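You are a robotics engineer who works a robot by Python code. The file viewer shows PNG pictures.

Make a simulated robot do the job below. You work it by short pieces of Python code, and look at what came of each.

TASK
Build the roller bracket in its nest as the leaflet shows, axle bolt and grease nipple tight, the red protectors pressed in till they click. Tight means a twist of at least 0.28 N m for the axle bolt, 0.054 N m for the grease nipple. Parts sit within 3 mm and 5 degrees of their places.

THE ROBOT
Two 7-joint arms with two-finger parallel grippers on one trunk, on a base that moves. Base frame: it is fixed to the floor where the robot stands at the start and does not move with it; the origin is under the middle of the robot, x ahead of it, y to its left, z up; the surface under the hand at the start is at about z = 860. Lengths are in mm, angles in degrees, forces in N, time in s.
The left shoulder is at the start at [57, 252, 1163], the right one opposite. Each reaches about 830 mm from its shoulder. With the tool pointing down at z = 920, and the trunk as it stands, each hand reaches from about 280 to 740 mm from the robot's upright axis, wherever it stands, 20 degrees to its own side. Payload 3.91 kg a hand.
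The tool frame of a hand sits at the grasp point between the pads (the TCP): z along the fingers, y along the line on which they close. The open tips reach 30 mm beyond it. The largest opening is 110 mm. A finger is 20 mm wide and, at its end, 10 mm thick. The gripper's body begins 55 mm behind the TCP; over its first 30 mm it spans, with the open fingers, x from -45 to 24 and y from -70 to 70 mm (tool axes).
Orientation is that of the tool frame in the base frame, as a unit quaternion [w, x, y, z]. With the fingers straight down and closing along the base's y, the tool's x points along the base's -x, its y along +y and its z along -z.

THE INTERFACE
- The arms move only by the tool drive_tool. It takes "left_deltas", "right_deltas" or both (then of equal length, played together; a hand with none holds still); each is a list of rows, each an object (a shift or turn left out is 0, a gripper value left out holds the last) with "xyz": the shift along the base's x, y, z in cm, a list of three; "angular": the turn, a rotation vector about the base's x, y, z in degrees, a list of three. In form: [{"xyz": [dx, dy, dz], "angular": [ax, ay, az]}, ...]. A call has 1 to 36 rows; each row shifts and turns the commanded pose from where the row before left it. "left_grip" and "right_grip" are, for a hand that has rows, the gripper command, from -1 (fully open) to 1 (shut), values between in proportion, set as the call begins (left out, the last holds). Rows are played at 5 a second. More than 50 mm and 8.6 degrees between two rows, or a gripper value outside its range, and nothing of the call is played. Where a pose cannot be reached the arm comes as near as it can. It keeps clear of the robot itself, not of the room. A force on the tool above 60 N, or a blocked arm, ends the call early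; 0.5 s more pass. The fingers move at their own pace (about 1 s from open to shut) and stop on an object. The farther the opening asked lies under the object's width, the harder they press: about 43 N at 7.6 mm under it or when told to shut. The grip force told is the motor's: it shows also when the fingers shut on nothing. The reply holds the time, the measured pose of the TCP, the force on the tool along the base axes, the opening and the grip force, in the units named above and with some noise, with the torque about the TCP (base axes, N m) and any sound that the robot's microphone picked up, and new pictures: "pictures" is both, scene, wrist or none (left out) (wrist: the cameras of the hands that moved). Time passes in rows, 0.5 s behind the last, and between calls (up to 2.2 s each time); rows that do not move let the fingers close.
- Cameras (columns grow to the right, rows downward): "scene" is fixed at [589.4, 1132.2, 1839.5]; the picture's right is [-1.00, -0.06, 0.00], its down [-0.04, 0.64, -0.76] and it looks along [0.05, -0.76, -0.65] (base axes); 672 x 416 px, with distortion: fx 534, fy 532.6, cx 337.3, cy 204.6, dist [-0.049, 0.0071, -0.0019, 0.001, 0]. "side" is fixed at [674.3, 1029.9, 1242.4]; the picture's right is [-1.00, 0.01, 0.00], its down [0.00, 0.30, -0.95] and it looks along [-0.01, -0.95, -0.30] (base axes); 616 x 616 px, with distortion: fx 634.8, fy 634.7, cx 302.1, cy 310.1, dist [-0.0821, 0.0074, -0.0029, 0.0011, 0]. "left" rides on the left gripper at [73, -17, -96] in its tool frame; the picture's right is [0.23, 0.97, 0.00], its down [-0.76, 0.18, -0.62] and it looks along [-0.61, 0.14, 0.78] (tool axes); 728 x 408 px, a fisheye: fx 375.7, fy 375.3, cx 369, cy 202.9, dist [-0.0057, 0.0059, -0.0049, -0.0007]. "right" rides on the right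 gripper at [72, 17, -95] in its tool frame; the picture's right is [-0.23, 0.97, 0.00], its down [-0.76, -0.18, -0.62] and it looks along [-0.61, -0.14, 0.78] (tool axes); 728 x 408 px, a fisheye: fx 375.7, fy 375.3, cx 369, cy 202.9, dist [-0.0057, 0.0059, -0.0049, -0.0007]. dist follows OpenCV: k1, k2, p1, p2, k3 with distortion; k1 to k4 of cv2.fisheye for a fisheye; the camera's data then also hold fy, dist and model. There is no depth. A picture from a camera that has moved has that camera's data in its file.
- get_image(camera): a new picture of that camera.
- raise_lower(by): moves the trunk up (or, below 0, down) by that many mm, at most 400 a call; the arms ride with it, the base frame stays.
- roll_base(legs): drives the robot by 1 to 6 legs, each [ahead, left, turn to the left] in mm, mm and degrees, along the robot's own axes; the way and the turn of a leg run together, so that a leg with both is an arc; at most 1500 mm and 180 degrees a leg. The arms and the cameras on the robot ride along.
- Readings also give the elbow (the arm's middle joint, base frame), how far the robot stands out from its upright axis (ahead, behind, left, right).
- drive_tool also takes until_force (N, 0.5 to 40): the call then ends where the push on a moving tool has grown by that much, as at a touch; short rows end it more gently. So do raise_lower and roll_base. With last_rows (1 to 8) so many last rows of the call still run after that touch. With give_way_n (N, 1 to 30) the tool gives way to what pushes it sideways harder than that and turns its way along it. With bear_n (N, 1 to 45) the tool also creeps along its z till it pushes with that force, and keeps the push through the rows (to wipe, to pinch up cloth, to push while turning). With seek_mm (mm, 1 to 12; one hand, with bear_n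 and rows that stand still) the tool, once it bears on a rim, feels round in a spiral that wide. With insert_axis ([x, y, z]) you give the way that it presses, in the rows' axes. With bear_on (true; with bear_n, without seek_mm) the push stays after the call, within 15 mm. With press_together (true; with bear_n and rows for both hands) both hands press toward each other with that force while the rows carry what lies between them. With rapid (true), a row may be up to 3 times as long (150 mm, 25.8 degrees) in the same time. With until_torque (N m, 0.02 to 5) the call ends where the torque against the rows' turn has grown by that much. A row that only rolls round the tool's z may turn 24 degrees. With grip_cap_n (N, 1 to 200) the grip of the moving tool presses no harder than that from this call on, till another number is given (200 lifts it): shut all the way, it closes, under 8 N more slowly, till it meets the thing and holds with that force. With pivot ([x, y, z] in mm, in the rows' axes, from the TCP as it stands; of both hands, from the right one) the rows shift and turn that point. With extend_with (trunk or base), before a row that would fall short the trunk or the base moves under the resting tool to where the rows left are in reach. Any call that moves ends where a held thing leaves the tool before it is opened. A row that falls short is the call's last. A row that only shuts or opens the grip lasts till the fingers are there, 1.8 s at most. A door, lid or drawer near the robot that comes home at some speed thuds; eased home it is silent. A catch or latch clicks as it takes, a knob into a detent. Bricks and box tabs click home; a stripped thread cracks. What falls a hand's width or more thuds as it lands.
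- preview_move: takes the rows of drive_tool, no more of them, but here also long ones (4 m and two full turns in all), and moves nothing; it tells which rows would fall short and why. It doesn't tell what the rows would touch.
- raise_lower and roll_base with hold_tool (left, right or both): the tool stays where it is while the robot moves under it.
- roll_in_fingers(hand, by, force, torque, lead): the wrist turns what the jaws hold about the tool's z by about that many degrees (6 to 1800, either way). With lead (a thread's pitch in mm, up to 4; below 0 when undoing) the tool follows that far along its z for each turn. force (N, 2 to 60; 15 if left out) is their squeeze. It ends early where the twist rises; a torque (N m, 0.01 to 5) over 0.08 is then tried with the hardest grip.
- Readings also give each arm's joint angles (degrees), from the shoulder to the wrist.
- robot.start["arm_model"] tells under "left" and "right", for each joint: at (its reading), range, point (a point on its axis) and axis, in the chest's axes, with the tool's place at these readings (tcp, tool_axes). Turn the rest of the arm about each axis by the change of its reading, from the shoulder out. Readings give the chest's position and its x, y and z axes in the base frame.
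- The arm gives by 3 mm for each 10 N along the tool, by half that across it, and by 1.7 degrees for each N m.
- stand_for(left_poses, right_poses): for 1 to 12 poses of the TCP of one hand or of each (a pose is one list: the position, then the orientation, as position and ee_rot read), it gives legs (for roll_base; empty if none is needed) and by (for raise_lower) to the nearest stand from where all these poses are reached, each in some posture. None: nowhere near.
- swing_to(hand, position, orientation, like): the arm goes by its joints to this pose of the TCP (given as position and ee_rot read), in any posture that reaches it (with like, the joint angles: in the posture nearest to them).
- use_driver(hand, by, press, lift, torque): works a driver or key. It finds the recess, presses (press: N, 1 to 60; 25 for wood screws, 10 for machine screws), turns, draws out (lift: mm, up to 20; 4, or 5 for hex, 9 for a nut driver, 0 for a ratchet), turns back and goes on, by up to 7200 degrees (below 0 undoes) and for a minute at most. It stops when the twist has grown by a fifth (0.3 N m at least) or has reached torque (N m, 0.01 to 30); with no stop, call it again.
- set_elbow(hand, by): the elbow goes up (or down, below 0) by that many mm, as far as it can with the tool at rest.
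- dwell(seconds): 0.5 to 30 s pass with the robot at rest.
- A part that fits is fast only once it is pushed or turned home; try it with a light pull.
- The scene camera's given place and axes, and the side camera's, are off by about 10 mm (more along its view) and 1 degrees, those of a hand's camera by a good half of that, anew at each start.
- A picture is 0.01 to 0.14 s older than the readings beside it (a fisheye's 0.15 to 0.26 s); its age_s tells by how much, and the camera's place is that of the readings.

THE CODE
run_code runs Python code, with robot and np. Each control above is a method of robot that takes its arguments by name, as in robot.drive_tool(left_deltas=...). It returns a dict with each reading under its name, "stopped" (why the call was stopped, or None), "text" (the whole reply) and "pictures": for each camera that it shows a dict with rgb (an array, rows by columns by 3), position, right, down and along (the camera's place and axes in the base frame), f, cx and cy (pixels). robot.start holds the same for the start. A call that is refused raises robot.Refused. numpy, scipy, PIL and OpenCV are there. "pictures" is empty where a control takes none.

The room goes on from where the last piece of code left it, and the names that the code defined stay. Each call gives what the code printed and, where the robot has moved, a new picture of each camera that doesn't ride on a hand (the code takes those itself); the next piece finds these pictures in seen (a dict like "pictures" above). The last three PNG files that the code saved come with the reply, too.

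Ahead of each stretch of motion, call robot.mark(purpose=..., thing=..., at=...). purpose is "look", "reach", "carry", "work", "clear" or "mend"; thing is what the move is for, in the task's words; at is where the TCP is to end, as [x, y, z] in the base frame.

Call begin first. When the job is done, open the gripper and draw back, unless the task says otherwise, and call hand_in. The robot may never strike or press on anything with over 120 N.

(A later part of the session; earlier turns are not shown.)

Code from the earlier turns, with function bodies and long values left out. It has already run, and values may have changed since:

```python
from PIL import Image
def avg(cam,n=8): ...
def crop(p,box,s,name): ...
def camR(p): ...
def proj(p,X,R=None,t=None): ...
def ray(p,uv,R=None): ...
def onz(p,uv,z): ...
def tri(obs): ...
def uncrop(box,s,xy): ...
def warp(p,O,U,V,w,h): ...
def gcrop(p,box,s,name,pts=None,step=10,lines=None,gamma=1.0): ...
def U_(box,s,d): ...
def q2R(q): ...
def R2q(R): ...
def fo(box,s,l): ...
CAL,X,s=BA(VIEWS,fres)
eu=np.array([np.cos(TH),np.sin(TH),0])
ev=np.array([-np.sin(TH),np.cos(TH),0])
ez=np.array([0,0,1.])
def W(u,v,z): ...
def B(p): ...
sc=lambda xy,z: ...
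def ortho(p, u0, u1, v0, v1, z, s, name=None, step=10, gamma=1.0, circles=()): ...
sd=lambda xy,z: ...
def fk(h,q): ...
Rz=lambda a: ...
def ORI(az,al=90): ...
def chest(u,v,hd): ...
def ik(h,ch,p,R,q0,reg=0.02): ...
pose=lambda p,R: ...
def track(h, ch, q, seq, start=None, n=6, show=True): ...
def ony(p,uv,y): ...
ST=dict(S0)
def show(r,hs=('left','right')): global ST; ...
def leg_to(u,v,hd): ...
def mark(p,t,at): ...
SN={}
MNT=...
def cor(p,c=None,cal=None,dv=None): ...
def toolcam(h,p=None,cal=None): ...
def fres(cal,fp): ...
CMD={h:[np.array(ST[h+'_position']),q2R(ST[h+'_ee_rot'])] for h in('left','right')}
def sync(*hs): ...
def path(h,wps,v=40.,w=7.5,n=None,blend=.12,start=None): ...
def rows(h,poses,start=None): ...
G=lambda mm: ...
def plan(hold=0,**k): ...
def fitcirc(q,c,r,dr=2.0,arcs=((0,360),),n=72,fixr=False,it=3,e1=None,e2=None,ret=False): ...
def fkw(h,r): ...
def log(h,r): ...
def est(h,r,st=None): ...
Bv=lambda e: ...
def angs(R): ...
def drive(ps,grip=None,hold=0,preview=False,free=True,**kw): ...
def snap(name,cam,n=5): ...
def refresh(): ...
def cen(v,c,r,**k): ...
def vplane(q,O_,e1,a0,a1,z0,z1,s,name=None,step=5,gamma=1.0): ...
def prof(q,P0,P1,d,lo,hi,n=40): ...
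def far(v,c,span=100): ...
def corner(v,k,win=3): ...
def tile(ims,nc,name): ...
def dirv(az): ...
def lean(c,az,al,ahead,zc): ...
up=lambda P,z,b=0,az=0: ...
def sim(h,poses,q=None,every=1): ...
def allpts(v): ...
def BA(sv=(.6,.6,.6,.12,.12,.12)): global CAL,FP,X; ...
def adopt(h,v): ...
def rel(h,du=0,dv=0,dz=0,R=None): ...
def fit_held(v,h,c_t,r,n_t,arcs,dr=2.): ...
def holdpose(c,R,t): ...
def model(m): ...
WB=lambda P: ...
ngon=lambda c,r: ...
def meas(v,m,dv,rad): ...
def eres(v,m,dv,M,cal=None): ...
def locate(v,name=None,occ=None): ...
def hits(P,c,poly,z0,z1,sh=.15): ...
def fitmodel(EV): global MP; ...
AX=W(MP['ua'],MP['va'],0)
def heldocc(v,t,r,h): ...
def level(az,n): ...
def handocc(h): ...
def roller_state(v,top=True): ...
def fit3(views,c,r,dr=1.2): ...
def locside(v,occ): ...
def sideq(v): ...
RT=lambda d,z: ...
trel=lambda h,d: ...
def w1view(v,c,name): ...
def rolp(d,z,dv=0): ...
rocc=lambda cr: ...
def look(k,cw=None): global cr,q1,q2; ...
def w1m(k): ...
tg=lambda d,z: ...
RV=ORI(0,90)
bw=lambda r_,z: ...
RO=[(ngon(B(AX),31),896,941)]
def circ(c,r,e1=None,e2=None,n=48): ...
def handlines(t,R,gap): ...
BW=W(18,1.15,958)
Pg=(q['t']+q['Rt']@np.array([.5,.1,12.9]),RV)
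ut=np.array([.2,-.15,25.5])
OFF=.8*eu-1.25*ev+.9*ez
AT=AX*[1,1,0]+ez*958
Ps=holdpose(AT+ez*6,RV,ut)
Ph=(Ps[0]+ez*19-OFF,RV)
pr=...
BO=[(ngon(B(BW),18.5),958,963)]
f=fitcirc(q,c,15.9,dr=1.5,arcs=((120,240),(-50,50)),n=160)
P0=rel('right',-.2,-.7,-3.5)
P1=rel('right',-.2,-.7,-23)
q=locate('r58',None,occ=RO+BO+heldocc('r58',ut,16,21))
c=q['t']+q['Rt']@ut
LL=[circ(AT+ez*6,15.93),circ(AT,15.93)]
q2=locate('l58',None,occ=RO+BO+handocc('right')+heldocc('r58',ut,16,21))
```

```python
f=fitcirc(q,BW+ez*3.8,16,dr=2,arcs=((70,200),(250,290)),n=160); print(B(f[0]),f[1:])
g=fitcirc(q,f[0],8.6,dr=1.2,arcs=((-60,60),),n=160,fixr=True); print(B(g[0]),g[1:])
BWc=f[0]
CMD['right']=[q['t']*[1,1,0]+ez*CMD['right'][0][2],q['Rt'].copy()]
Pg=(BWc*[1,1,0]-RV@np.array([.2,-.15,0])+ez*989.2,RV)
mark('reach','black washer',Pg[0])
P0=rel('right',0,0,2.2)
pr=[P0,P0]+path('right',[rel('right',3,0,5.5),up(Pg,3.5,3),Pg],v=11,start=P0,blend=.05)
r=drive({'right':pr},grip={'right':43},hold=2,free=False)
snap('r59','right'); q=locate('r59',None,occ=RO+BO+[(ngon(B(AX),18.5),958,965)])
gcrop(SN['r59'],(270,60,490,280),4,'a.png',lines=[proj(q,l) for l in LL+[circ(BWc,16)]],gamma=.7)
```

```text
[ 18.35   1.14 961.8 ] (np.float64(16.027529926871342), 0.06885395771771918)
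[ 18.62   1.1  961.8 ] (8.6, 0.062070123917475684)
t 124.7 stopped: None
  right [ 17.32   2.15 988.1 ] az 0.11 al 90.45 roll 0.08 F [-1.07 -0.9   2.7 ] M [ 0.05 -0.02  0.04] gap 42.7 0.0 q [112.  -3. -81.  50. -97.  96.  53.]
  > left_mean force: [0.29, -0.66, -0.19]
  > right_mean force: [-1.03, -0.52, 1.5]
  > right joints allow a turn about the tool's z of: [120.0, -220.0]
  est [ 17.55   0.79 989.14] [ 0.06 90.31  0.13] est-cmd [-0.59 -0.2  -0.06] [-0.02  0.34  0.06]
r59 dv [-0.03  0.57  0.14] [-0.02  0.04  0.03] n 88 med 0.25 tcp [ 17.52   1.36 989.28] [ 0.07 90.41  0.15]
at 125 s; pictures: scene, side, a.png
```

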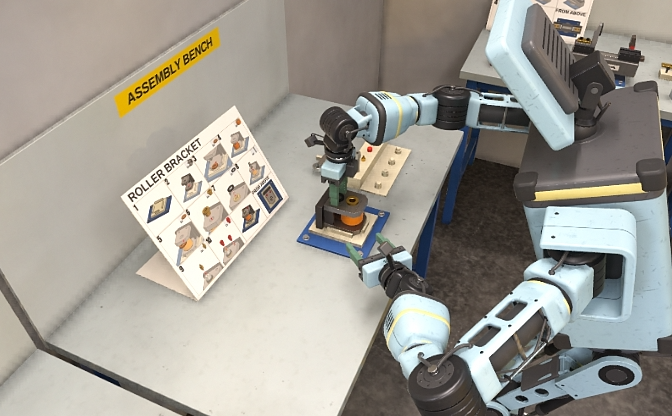

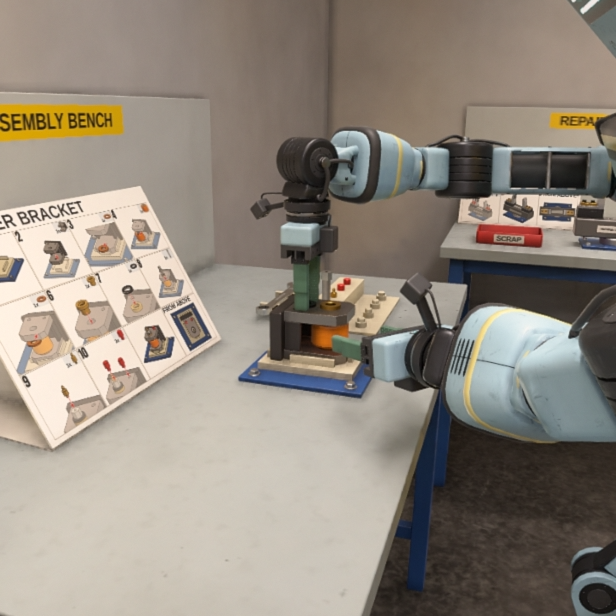

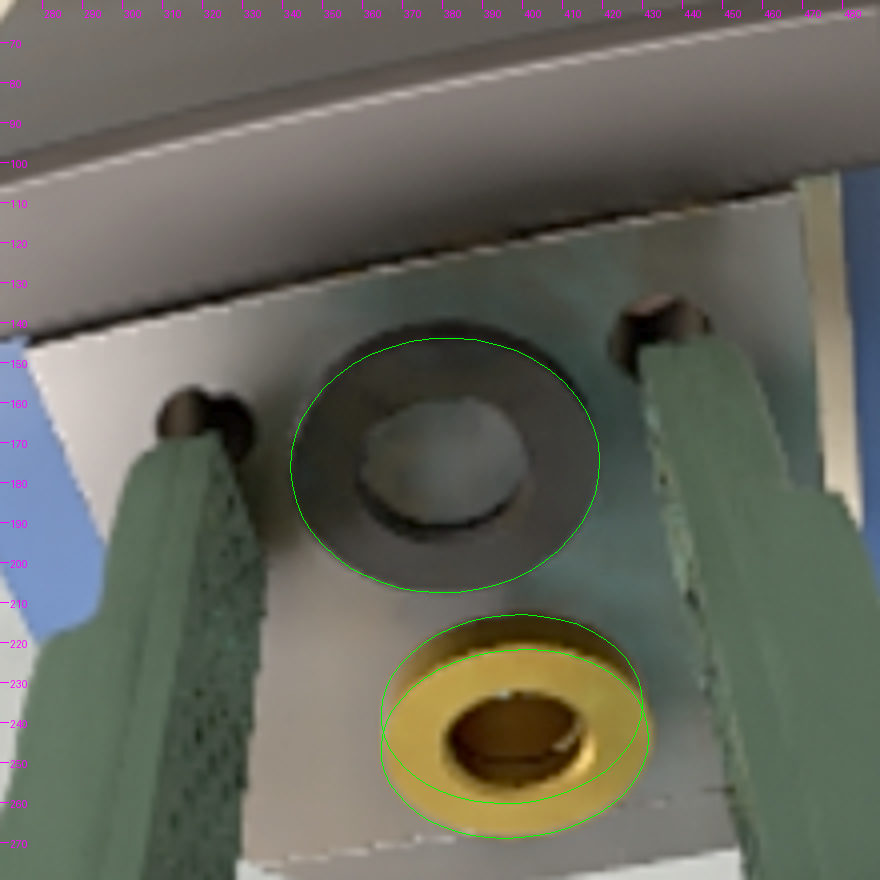

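```python
r=drive({'right':[rel('right',0,0,.55)]},grip={'right':0},hold=3,free=False,grip_cap_n=18)
assert 29.5<ST['right_finger_gap']<33
d=(AX-BWc)*[1,1,0]; Pe=(CMD['right'][0]+d+ez*8,CMD['right'][1])
mark('carry','black washer',Pe[0]-ez*2)
pr=[rel('right',0,0,4),rel('right',-1,0,9.5)]+path('right',[up(Pe,1.5,-4),Pe],v=13,start=rel('right',-1,0,9.5))
r=drive({'right':pr},hold=3,free=False)
snap('r60','right'); snap('l60','left')
wt=np.array([.5,0,27.9])
q=locate('r60',None,occ=RO+heldocc('r60',wt,16,12))
c=q['t']+q['Rt']@wt
f=fitcirc(q,c,16,dr=1.5,arcs=((115,245),),n=160); print(B(f[0]),f[1:],q['Rt'].T@(f[0]-q['t']))
f=fitcirc(q,c,16,dr=1.5,arcs=((115,245),),n=160,fixr=True); print(B(f[0]),f[1:],q['Rt'].T@(f[0]-q['t']))
L2=[circ(f[0],16),circ(f[0]-ez*3.5,16)]
gcrop(SN['r60'],(300,110,460,240),6,'a.png',lines=[proj(q,l) for l in LL+L2[:1]],gamma=.6)
q2=locate('l60',None,occ=RO+handocc('right')+heldocc('r60',wt,16,12))
gcrop(SN['l60'],(370,0,500,80),10,'b.png',gamma=.7,lines=[proj(q2,l) for l in LL+L2])
```

```text
t 126.5 stopped: None
  right [ 17.36   1.74 988.  ] az 0.11 al 90.24 roll -0.08 F [0.03 0.22 2.7 ] M [0.02 0.01 0.  ] gap 31.0 16.5 q [112.  -2. -81.  51. -97.  95.  53.]
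  > left_mean force: [0.31, 0.05, -0.11]
  > right_mean force: [-0.05, -0.13, 2.85]
  > right joints allow a turn about the tool's z of: [120.0, -220.0]
  est [ 17.34   1.02 988.8 ] [ 0.14 90.14 -0.07] est-cmd [-0.8   0.04 -0.95] [0.11 0.11 0.14]
t 128.6 stopped: None
  right [-20.64   0.29 995.2 ] az 0.11 al 90.36 roll -0.06 F [0.28 0.73 0.1 ] M [-0.    0.01 -0.01] gap 31.0 17.1 q [111.   3. -81.  66. -96.  97.  63.]
  > left_mean force: [0.11, -0.04, -0.12]
  > right_mean force: [-0.02, 0.1, -0.14]
  > right joints allow a turn about the tool's z of: [110.0, -230.0]
  est [-21.78   0.25 995.55] [ 0.05 90.32 -0.04] est-cmd [-0.55 -0.75 -2.2 ] [0.14 0.29 0.05]
r60 dv [0.4 0.6 1. ] [-0.05  0.01  0.01] n 115 med 0.31 tcp [-21.38   0.85 996.55] [ 0.09 90.23  0.01]
[-21.     1.03 968.65] (np.float64(16.036946132417828), 0.09206619856187181) [ 0.49 -0.18 27.9 ]
[-21.04   1.03 968.65] (16, 0.10763443828613894) [ 0.45 -0.18 27.9 ]
l60 dv [-1.11  0.11 -0.68] [-0.01  0.03 -0.01] n 215 med 0.38 tcp [-118.31  144.42  963.37] [-41.87   9.02   0.08]
at 129 s; pictures: scene, side, a.png, b.png
```

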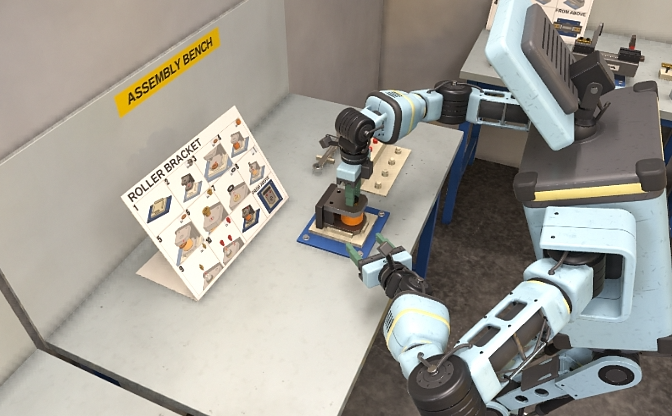

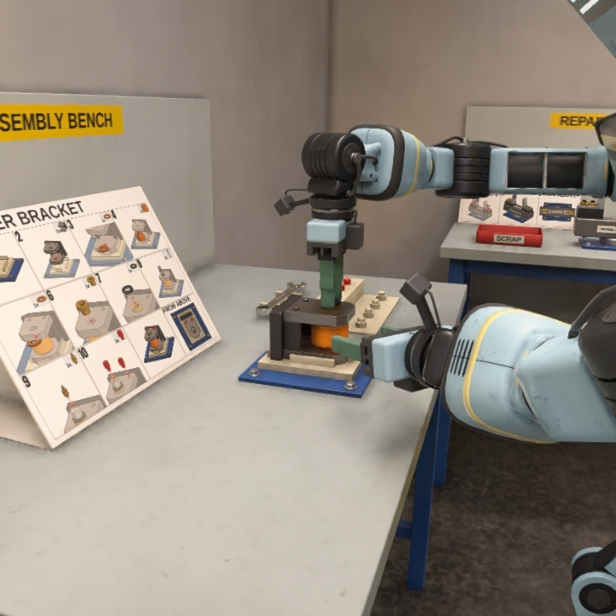

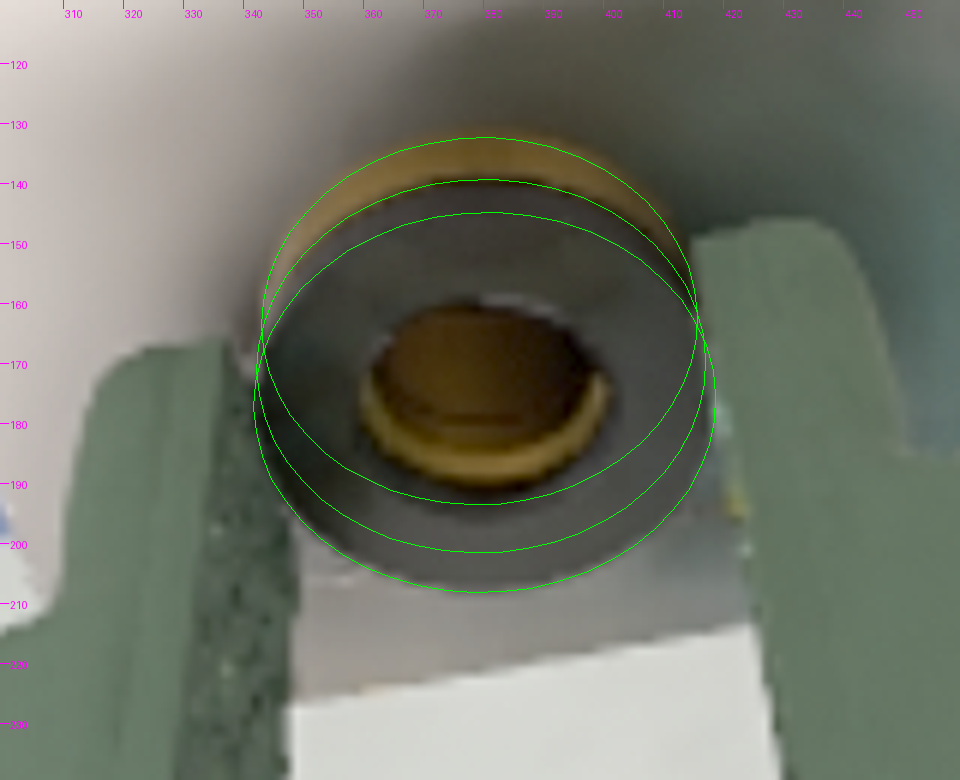

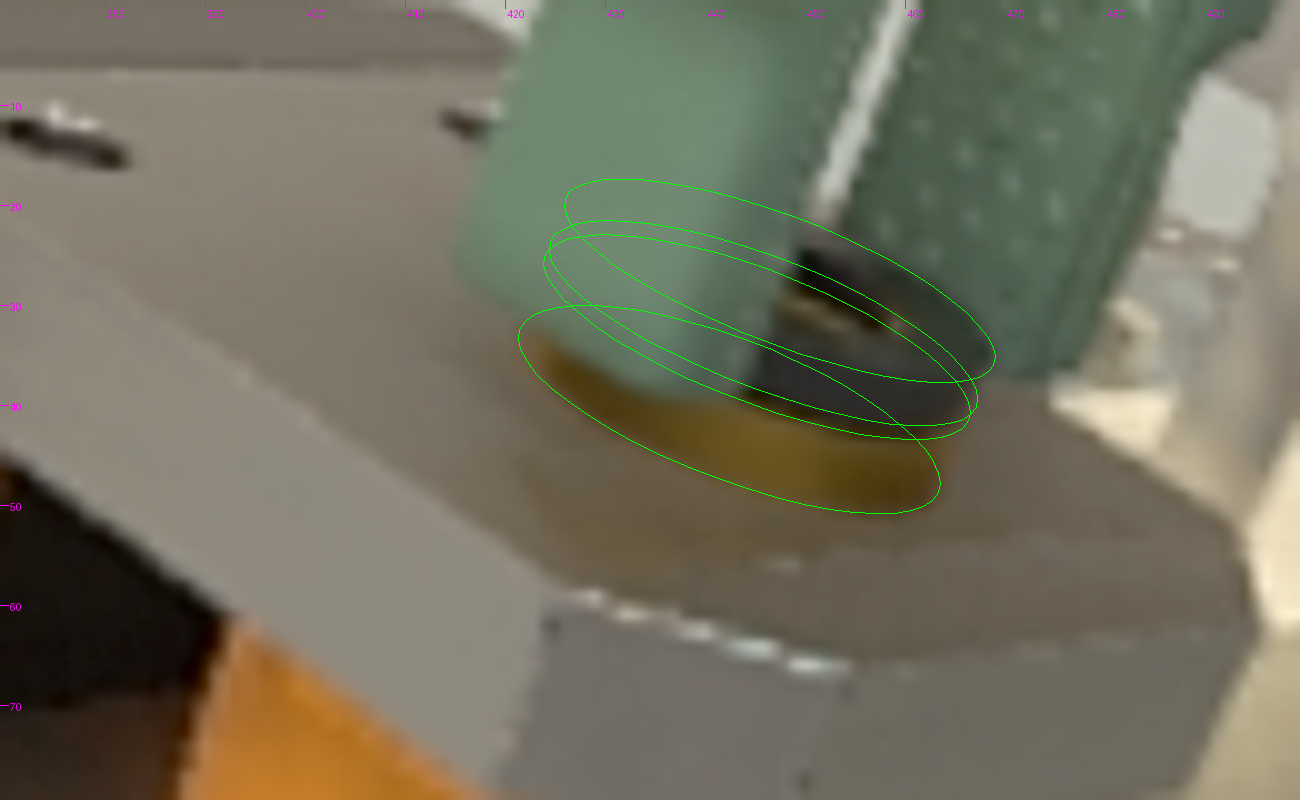

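```python
adopt('right','r60')
r=drive({'right':[rel('right',.2,-.05,-1.0)]},hold=1,free=False)
BT=W(43.1,-198.6,963.3)
Ph=(BT+ez*(31+6),RV)
P0=tuple(CMD['right'])
pr=[P0]*3+[rel('right',0,0,5)]+path('right',[rel('right',0,0,16),(W(-5,-60,1018),RV),(W(38,-180,1014),RV),up(Ph,7),Ph],v=40,blend=.04,start=rel('right',0,0,5))
drive({'right':pr},hold=2,preview=True)
mark('reach','axle bolt',BT+ez*20)
r=drive({'right':pr},grip={'right':40},hold=3)
snap('r61','right'); snap('l61','left'); snap('s61','side')
q=cor(SN['r61'])
def hexl(c,af,a0=0):
    a=np.radians(a0+60*np.arange(7)); return c+af/np.sqrt(3)*(np.cos(a)[:,None]*eu+np.sin(a)[:,None]*ev)
gcrop(SN['r61'],(300,60,460,220),6,'a.png',lines=[proj(q,l) for l in[hexl(BT,19),hexl(BT-ez*14,19),circ(BT,3.2),circ(BT*[1,1,0]+ez*898.7,8)]])
q2=locate('l61',None,occ=RO+[(ngon(B(AX),18.5),958,969)])
gcrop(SN['l61'],(370,0,500,80),10,'b.png',gamma=.7,lines=[proj(q2,l) for l in[circ(AT,16),circ(AT+ez*10,16)]])
```

```text
t 129.1 stopped: None
  right [-20.55   0.32 995.3 ] az 0.11 al 90.24 roll -0.08 F [0.12 0.57 0.1 ] M [0.01 0.03 0.01] gap 31.0 16.8 q [111.   3. -81.  66. -96.  97.  63.]
  > right joints allow a turn about the tool's z of: [110.0, -230.0]
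  est [-21.93   1.13 996.38] [ 0.15 90.22 -0.04] est-cmd [-0.75  0.33  0.83] [ 0.04 -0.02  0.05]
14 rows: every row is in reach
t 132.5 stopped: None
  right [  42.1 -198.2  999.5] az -0.45 al 90.25 roll -0.07 F [ 0.2  -0.57 -0.1 ] M [0.01 0.   0.  ] gap 39.8 0.0 q [111.  24. -79.  67. -96.  98.  42.]
  > left_mean force: [0.33, -0.03, -0.09]
  > right_mean force: [-0.05, -0.14, -0.12]
  > right joints allow a turn about the tool's z of: [130.0, -210.0]
  est [  41.54 -198.4  1000.8 ] [-0.28 90.22 -0.17] est-cmd [-1.56  0.2   0.5 ] [ 0.23  0.15 -0.28]
l61 dv [-0.98  1.17 -0.4 ] [0.01 0.05 0.02] n 229 med 0.24 tcp [-118.3   144.61  963.7 ] [-41.89   9.04   0.1 ]
at 133 s; pictures: scene, side, a.png, b.png
```

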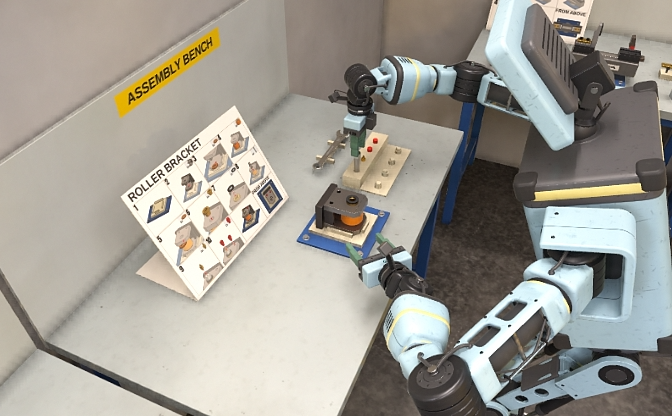

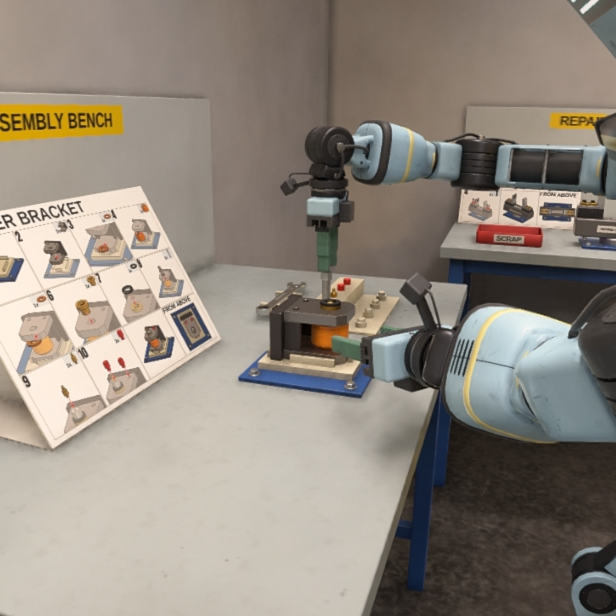

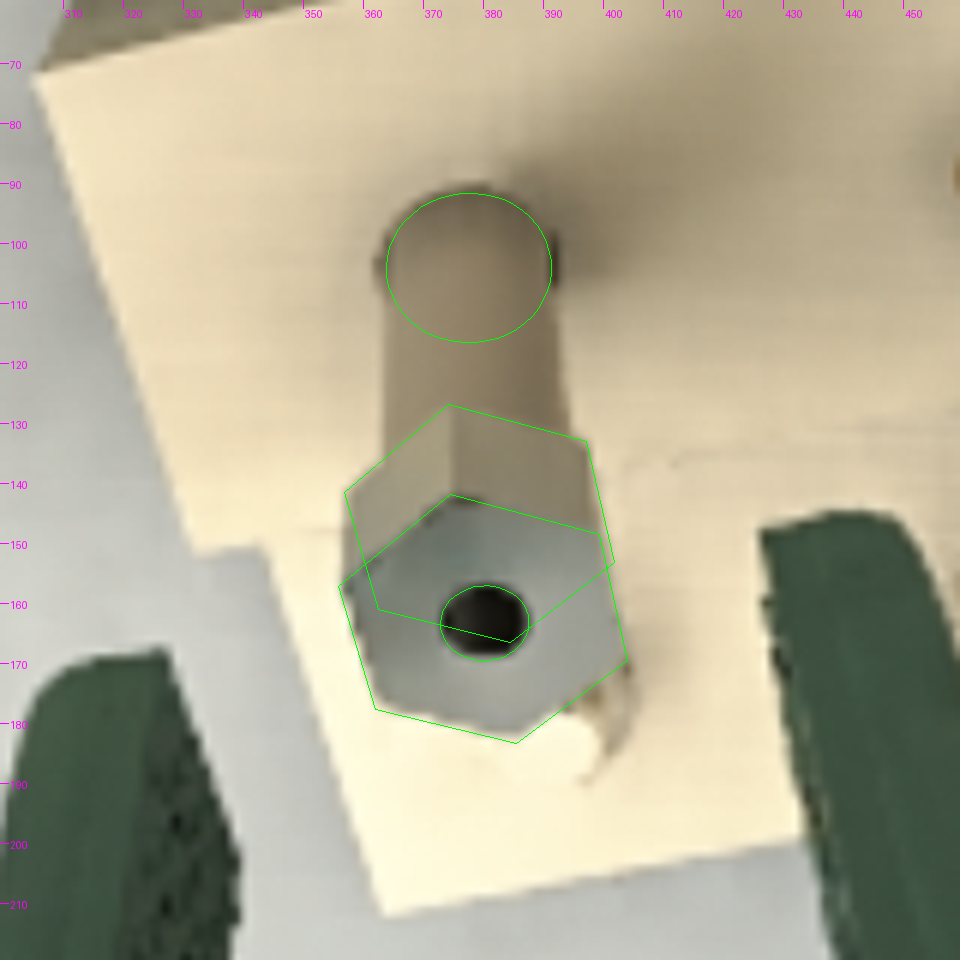

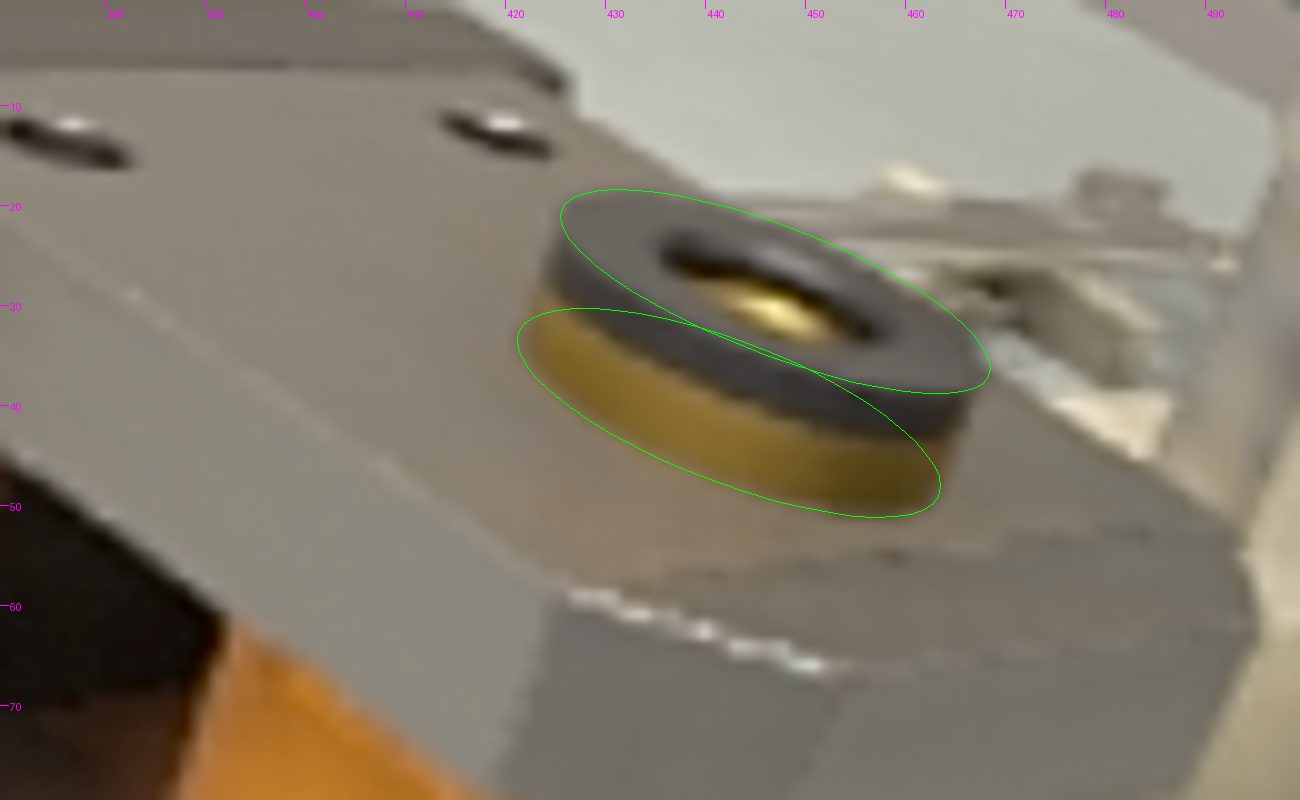

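```python
g=ST['right_finger_gap']/2
for dz in(30,31.1):
  for x in(10,-10):
    print(dz,x,proj(q,q['t']+q['Rt']@np.array([x,-g,dz])),proj(q,q['t']+q['Rt']@np.array([x,g,dz])))
f=fitcirc(q,BT,3.2,dr=1,n=90); print(B(f[0]),f[1:],q['Rt'].T@(f[0]-q['t']))
gcrop(SN['r61'],(290,120,470,240),7,'a.png',lines=[proj(q,l) for l in handlines(q['t'],q['Rt'],2*g)],gamma=.7)
print(CAL['right'],MNT['right'][0])
Image.fromarray(SN['r61']['rgb']).resize((1456,816),Image.BICUBIC).save('c.png')
```

```text
30 10 [328.68 166.14] [423.97 147.14]
30 -10 [341.77 203.1 ] [430.77 186.47]
31.1 10 [328.91 164.72] [423.64 145.8 ]
31.1 -10 [341.92 201.58] [430.44 185.  ]
[  43.28 -198.66  963.3 ] (np.float64(3.087858557532366), 0.06710392890768824) [ 1.87  0.35 37.49]
[ -4.62  -7.55 -13.63   0.39  -0.2    0.08] [ 72.2  16.8 -94.7]
at 133 s; pictures: a.png, c.png
```

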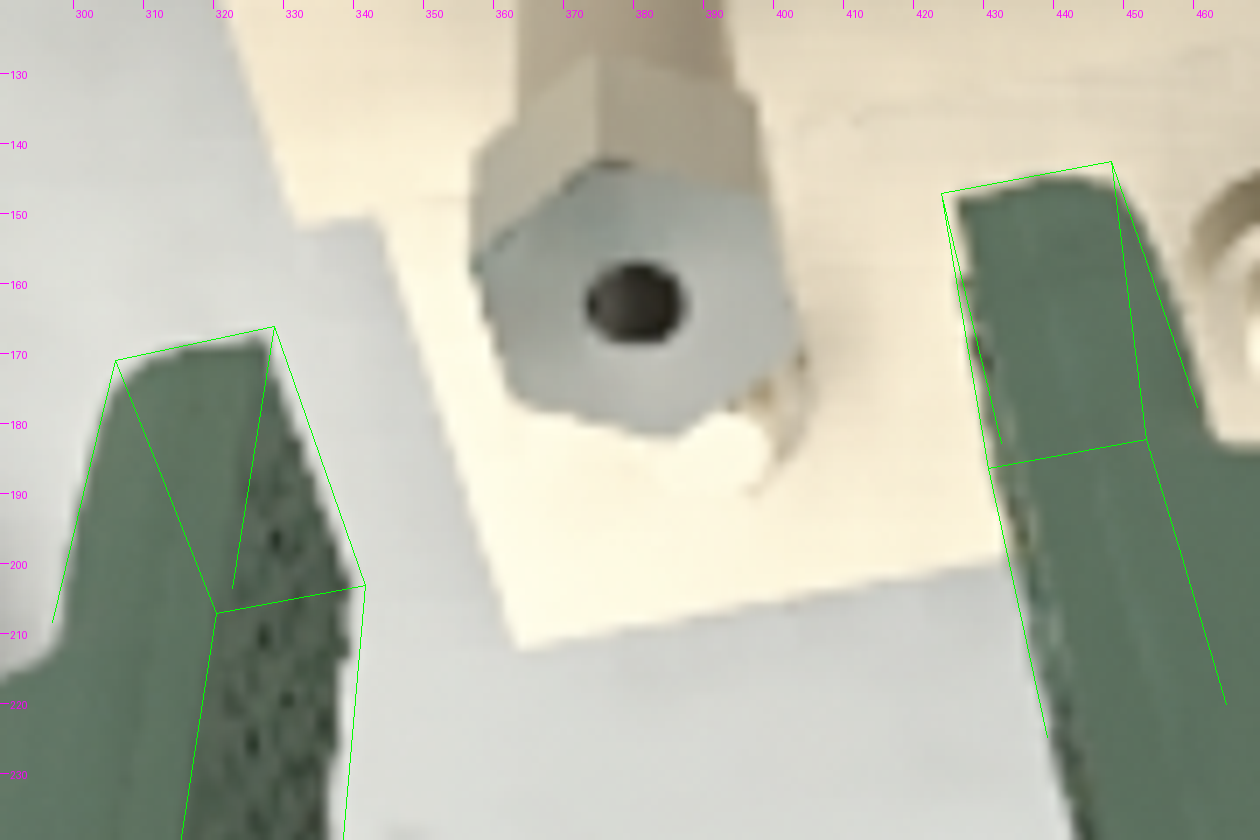

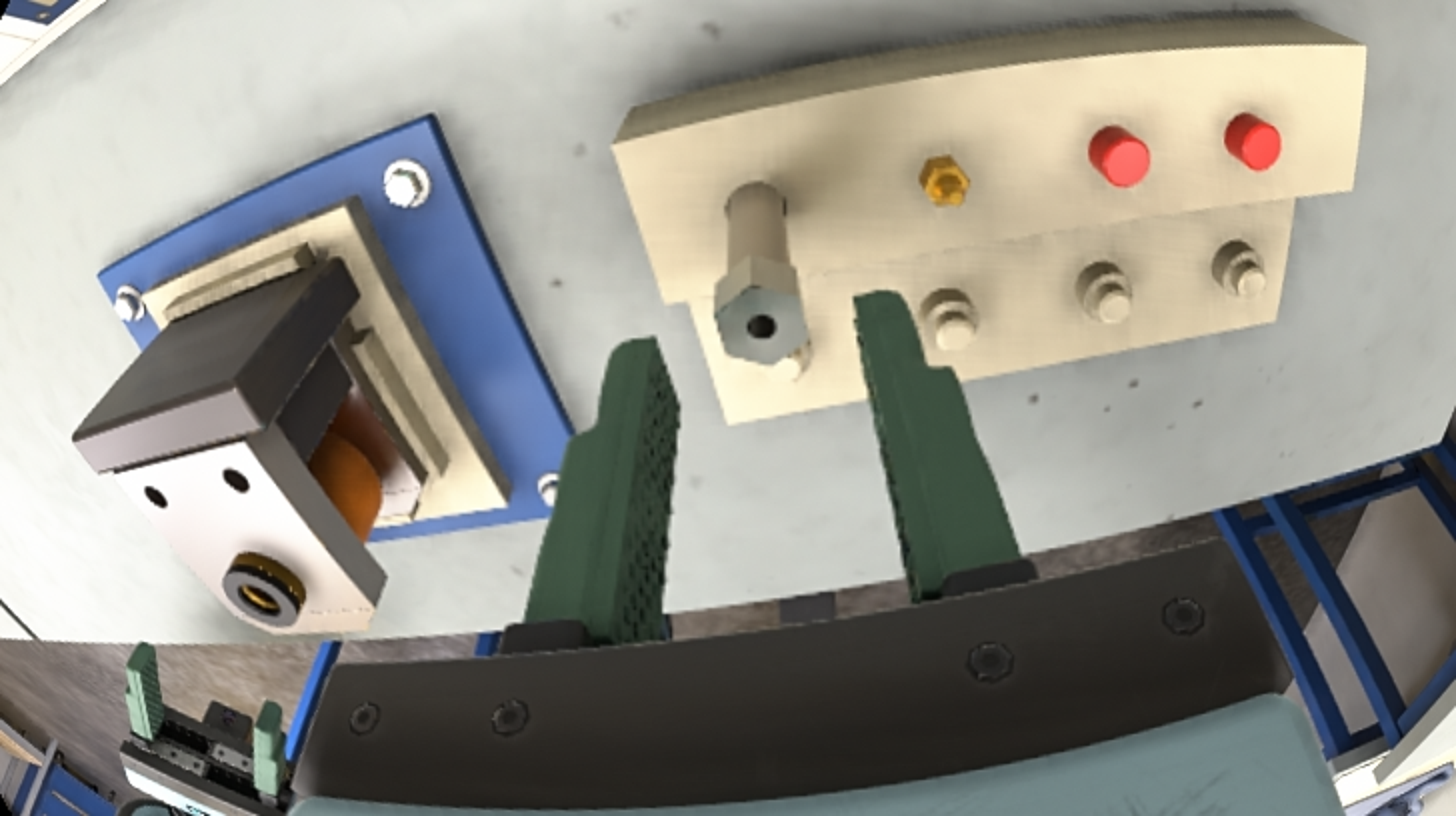

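```python
CMD['right']=[q['t'].copy(),q['Rt'].copy()]
BT=f[0]
Pg=(BT+eu*.4+ez*19.5,RV)
r=drive({'right':path('right',[up(Pg,12),Pg],v=7)},grip={'right':29},free=False)
r=drive({'right':[]},grip={'right':0},hold=1,free=False,grip_cap_n=30)
snap('r62','right'); q=cor(SN['r62'])
f=fitcirc(q,BT,3.1,dr=1.4,n=90); kt=q['Rt'].T@(f[0]-q['t']); print(B(f[0]),f[1:],kt)
gcrop(SN['r62'],(300,80,460,240),6,'a.png',lines=[proj(q,l) for l in[hexl(f[0],19),hexl(f[0]-ez*14,19),circ(f[0],3.1),circ(f[0]*[1,1,0]+ez*898.7,8)]])
```

```text
t 133.8 stopped: None
  right [  44.96 -199.44  981.2 ] az 0.11 al 90.09 roll 0.13 F [-0.13  0.06  0.1 ] M [0.01 0.03 0.  ] gap 29.1 0.0 q [110.  24. -80.  66. -97.  96.  41.]
  > right joints allow a turn about the tool's z of: [130.0, -210.0]
  est [  45.33 -200.26  981.28] [ 0.04 90.07  0.23] est-cmd [ 1.65 -1.6  -1.52] [-0.2   0.14  0.04]
t 135.3 stopped: None
  right [  44.89 -199.25  981.2 ] az -0.00 al 90.11 roll 0.02 F [ 0.28  0.41 -0.6 ] M [ 0.01  0.03 -0.01] gap 18.7 25.9 q [110.  24. -80.  66. -97.  96.  41.]
  > left_mean force: [-0.02, -0.03, -0.15]
  > right_mean force: [0.14, 0.07, 0.16]
  > right joints allow a turn about the tool's z of: [130.0, -210.0]
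  est [  45.48 -199.58  981.73] [-0.06 90.03 -0.01] est-cmd [ 1.79 -0.91 -1.07] [ 0.01  0.02 -0.06]
[  43.42 -199.43  963.3 ] (np.float64(3.0872333173960453), 0.06625051303291252) [-2.02 -0.13 18.43]
at 135 s; pictures: scene, side, a.png
```

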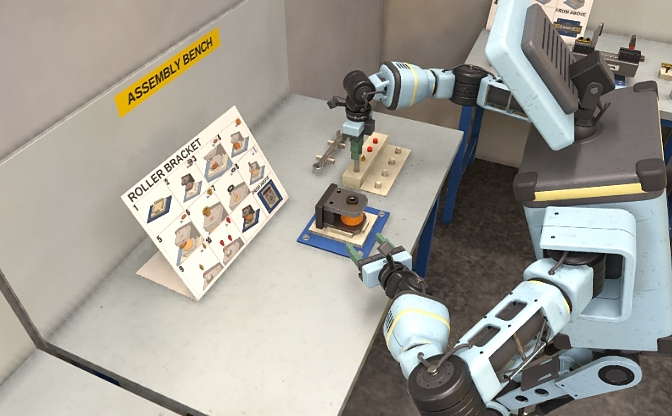

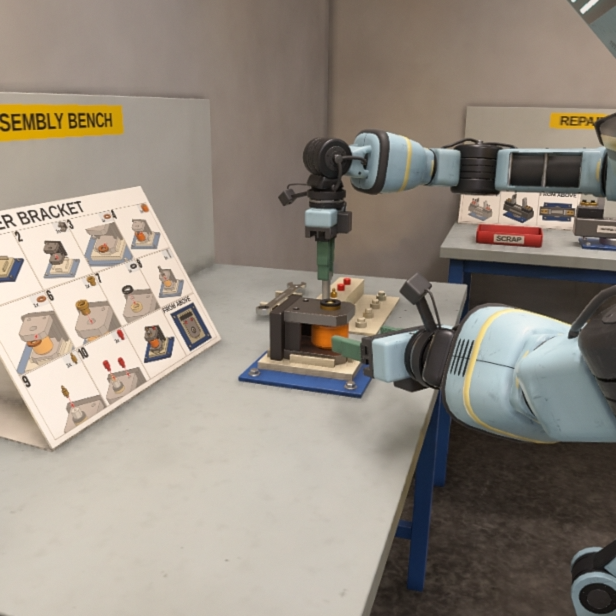

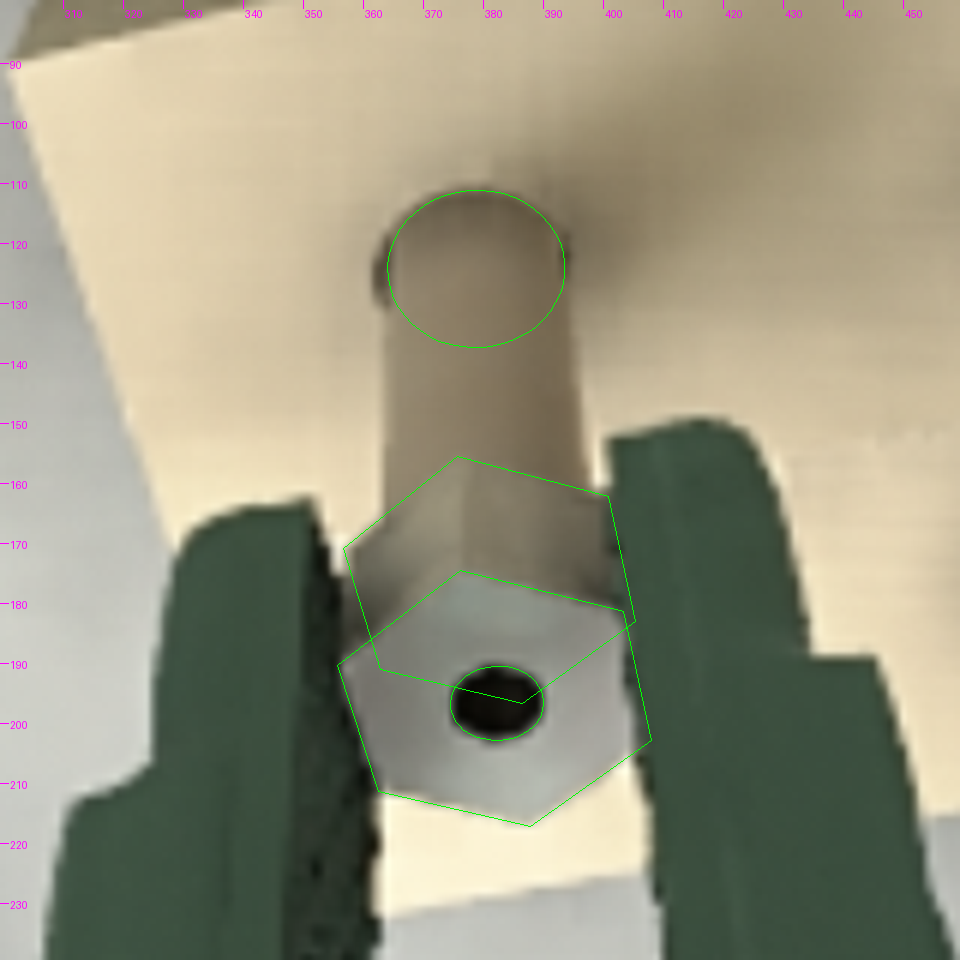

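```python
CMD['right']=[q['t'].copy(),q['Rt'].copy()]
Rb=q['Rt'].copy()
Ph=(AT*[1,1,0]-Rb@kt*[1,1,0]-.5*eu+ez*1093.5,Rb)
P0=rel('right',0,0,42)
pr=[rel('right',0,0,5),rel('right',0,0,20),P0]+path('right',[rel('right',0,0,56),(W(25,-150,1085),Rb),(W(-8,-50,1106),Rb),up(Ph,7),Ph],v=38,blend=.05,start=P0)
for p in pr: print(B(p[0]))
drive({'right':pr},hold=2,preview=True)
mark('carry','axle bolt',AT+ez*55)
r=drive({'right':pr},hold=3)
snap('r63','right'); snap('l63','left'); snap('s63','side')
SO=[(ngon(B(AX),18.5),958,969)]
q=locate('r63',None,occ=RO+SO+heldocc('r63',kt,11,102))
c=q['t']+q['Rt']@kt; print('bolt top',B(c))
ax=-q['Rt']@(Rb.T@ez)
LL=[circ(c+ax*14,8),circ(c+ax*86,8),circ(c+ax*99,6),circ(AT+ez*10,8.6),circ(AT+ez*10,16)]
gcrop(SN['r63'],(300,40,460,220),5,'a.png',lines=[proj(q,l) for l in LL])
q2=locate('l63',None,occ=RO+SO+heldocc('r63',kt,11,102))
gcrop(SN['l63'],(390,0,500,60),12,'b.png',gamma=.7,lines=[proj(q2,l) for l in LL])
gcrop(SN['s63'],(290,220,370,320),9,'c.png',gamma=.7,lines=[proj(sideq('s63'),l) for l in LL])
```

```text
[  45.48 -199.58  986.73]
[  45.48 -199.58 1001.73]
[  45.48 -199.58 1023.73]
[  44.52 -197.25 1036.24]
[  37.76 -180.9  1055.54]
[  27.99 -157.18 1077.98]
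[  17.73 -127.96 1089.63]
[   7.24  -96.19 1096.3 ]
[  -3.24  -64.42 1102.97]
[ -12.07  -31.92 1104.05]
[ -17.81   -6.39 1100.32]
[ -19.47    1.01 1093.5 ]
14 rows: every row is in reach
t 138.4 stopped: None
  right [ -21.32    1.96 1093.  ] az -0.00 al 89.98 roll 0.11 F [ 0.2  -0.57 -1.3 ] M [ 0.01  0.01 -0.02] gap 18.7 26.0 q [124.   1. -84.  61. -84. 101.  61.]
  > left_mean force: [-0.05, 0.26, 0.17]
  > right_mean force: [0.12, 0.21, -2.12]
  > right joints allow a turn about the tool's z of: [110.0, -230.0]
  est [ -20.36    0.83 1093.36] [ 0.03 90.04  0.17] est-cmd [-0.88 -0.18 -0.14] [-0.19  0.    0.08]
r63 dv [0.42 0.33 0.5 ] [-0.02  0.02  0.03] n 138 med 0.3 tcp [ -19.94    1.16 1093.86] [ 0.08 90.01  0.14]
bolt top [ -21.97    1.25 1075.43]
l63 dv [-0.94  0.7  -1.03] [ 0.01  0.03 -0.  ] n 223 med 0.31 tcp [-118.23  144.54  963.5 ] [-41.88   9.02   0.12]
at 138 s; pictures: scene, side, a.png, b.png, c.png
```

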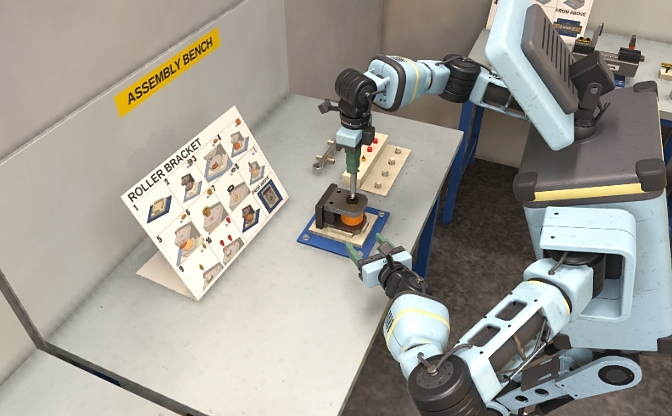

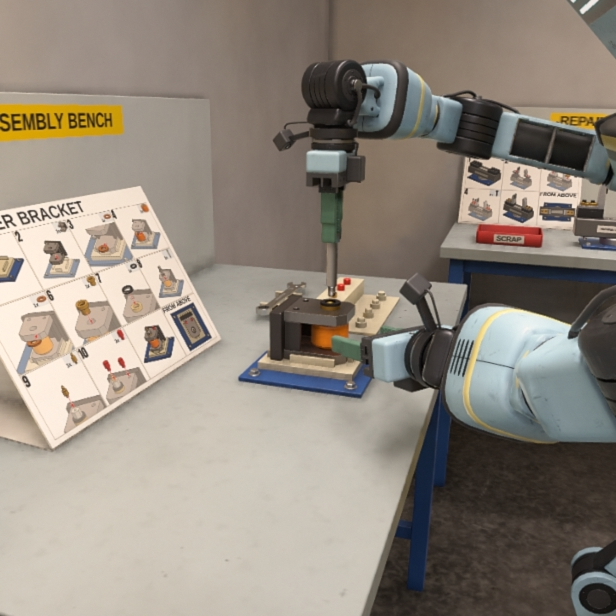

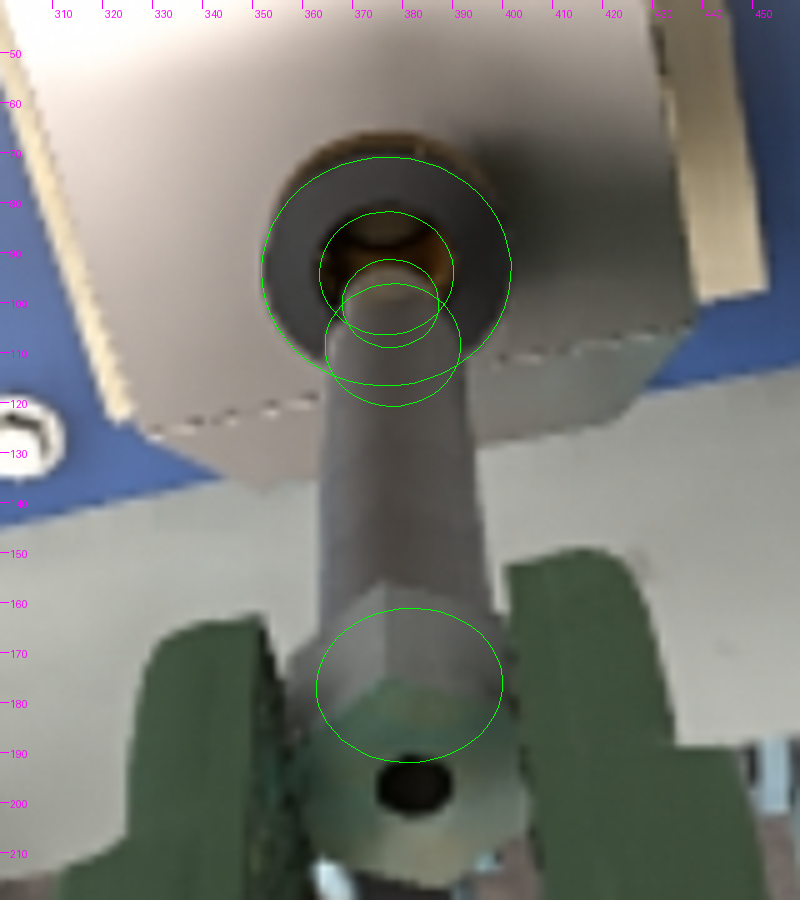

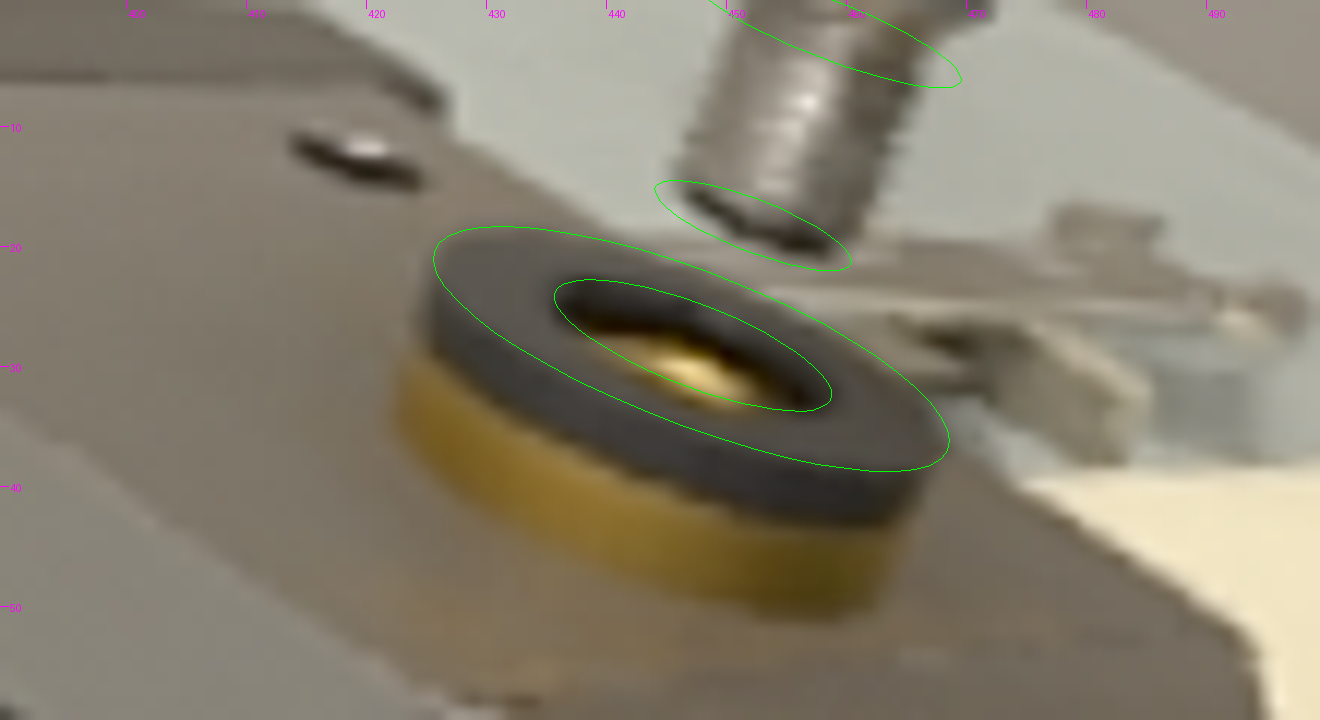

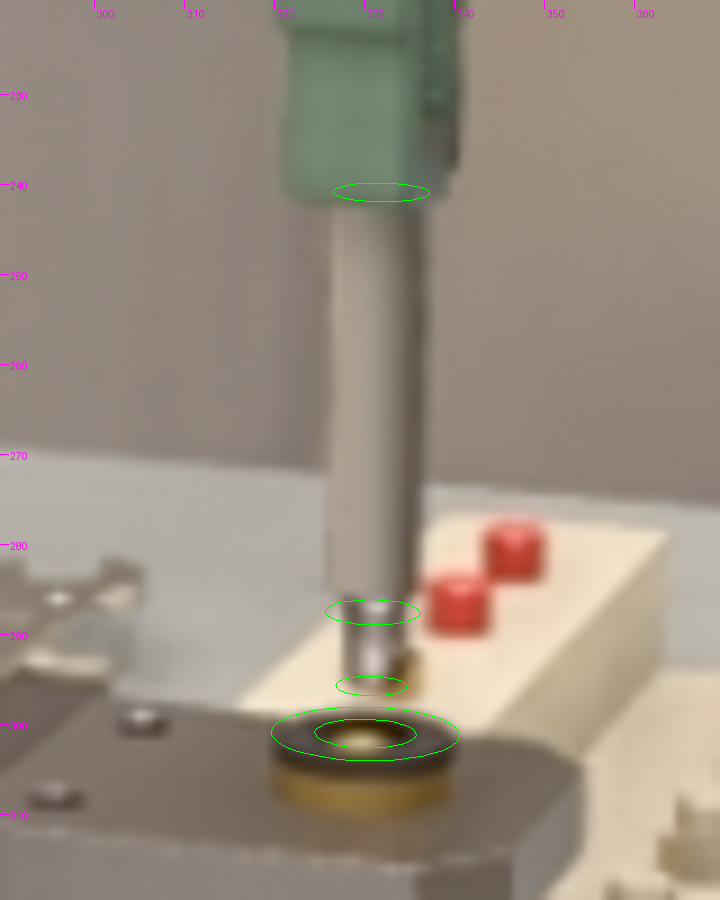

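```python
adopt('right','r63')
P0=rel('right',1.4,-.05,-8); P1=rel('right',1.4,-.05,-30); P2=rel('right',1.1,-.05,-85.5)
r=drive({'right':path('right',[P0,P1,P2],v=7,blend=.02)},hold=2,free=False,until_force=7)
snap('r64','right'); snap('l64','left'); snap('s64','side')
q=locate('r64',None,occ=RO+SO+heldocc('r64',kt,11,40))
c=q['t']+q['Rt']@kt; print('bolt top',B(c))
LL=[hexl(c,19),hexl(c-ez*14,19),circ(AT+ez*10,16)]
gcrop(SN['r64'],(300,80,460,240),5,'a.png',lines=[proj(q,l) for l in LL],gamma=.7)
q2=locate('l64',None,occ=RO+SO+heldocc('r64',kt,11,40))
gcrop(SN['l64'],(370,0,500,135),7,'b.png',gamma=.7,lines=[proj(q2,l) for l in LL+[circ(AX*[1,1,0]+ez*903.7,29)]])
print(r['text'])
```

```text
t 142.7 stopped: None
  right [ -18.87    0.68 1007.9 ] az -0.00 al 90.00 roll 0.00 F [-2.05 -0.81 -3.2 ] M [ 0.04  0.09 -0.01] gap 18.7 26.2 q [117.   3. -88.  65. -89.  93.  62.]
  > left_mean force: [-0.23, -0.39, -0.37]
  > right_mean force: [-2.59, -0.11, -1.65]
  > right joints allow a turn about the tool's z of: [110.0, -230.0]
  est [ -18.69    0.67 1006.97] [ 0.03 89.88  0.03] est-cmd [ 0.15 -0.44 -1.39] [ 0.07 -0.16 -0.06]
r64 dv [0.11 0.31 0.9 ] [-0.03  0.01  0.01] n 110 med 0.33 tcp [ -18.58    0.98 1007.87] [ 0.06 89.86  0.05]
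bolt top [-20.56   1.09 989.43]
l64 dv [-1.22  0.85 -1.97] [0.04 0.06 0.01] n 229 med 0.3 tcp [-118.49  144.51  963.41] [-41.87   9.01   0.09]
time_s: 142.7
left_position: [572.1, 265.7, 964.4]
left_ee_rot: [0.329, 0.656, -0.384, 0.56]
left_wrist_force: [-0.5, 0.1, 0.7]
left_mean force: [-0.23, -0.39, -0.37]
left_moment: [0.02, -0.02, 0.0]
left_finger_gap: 67.8
left_finger_force: 0.0
left_joint angles: [98.3, 67.1, -108.5, 131.8, -44.9, -29.5, -65.8]
left_elbow: [451.0, 712.7, 1110.8]
right_position: [619.4, 98.0, 1007.9]
right_ee_rot: [0.0, 0.986, -0.165, 0.0]
right_wrist_force: [-2.2, -0.1, -3.2]
right_mean force: [-2.59, -0.11, -1.65]
right_moment: [0.07, 0.07, -0.01]
right_finger_gap: 18.7
right_finger_force: 26.2
right_joint angles: [116.8, 2.9, -87.7, 65.0, -88.8, 93.3, 62.5]
right_elbow: [374.8, -92.0, 1180.5]
right joints allow a turn about the tool's z of: [110.0, -230.0]
trunk travel left (down, up): [-424.0, 90.0]
robot x, y, heading: [84.1, 260.7, -18.6]
stands out: [661.0, 281.0, 617.0, 314.0]
chest position: [119.8, 247.8, 1170.8]
chest axes: [[0.8642, -0.2917, -0.4101], [0.3198, 0.9475, 0.0001], [0.3885, -0.1313, 0.9121]]
at 143 s; pictures: scene, side, a.png, b.png
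```

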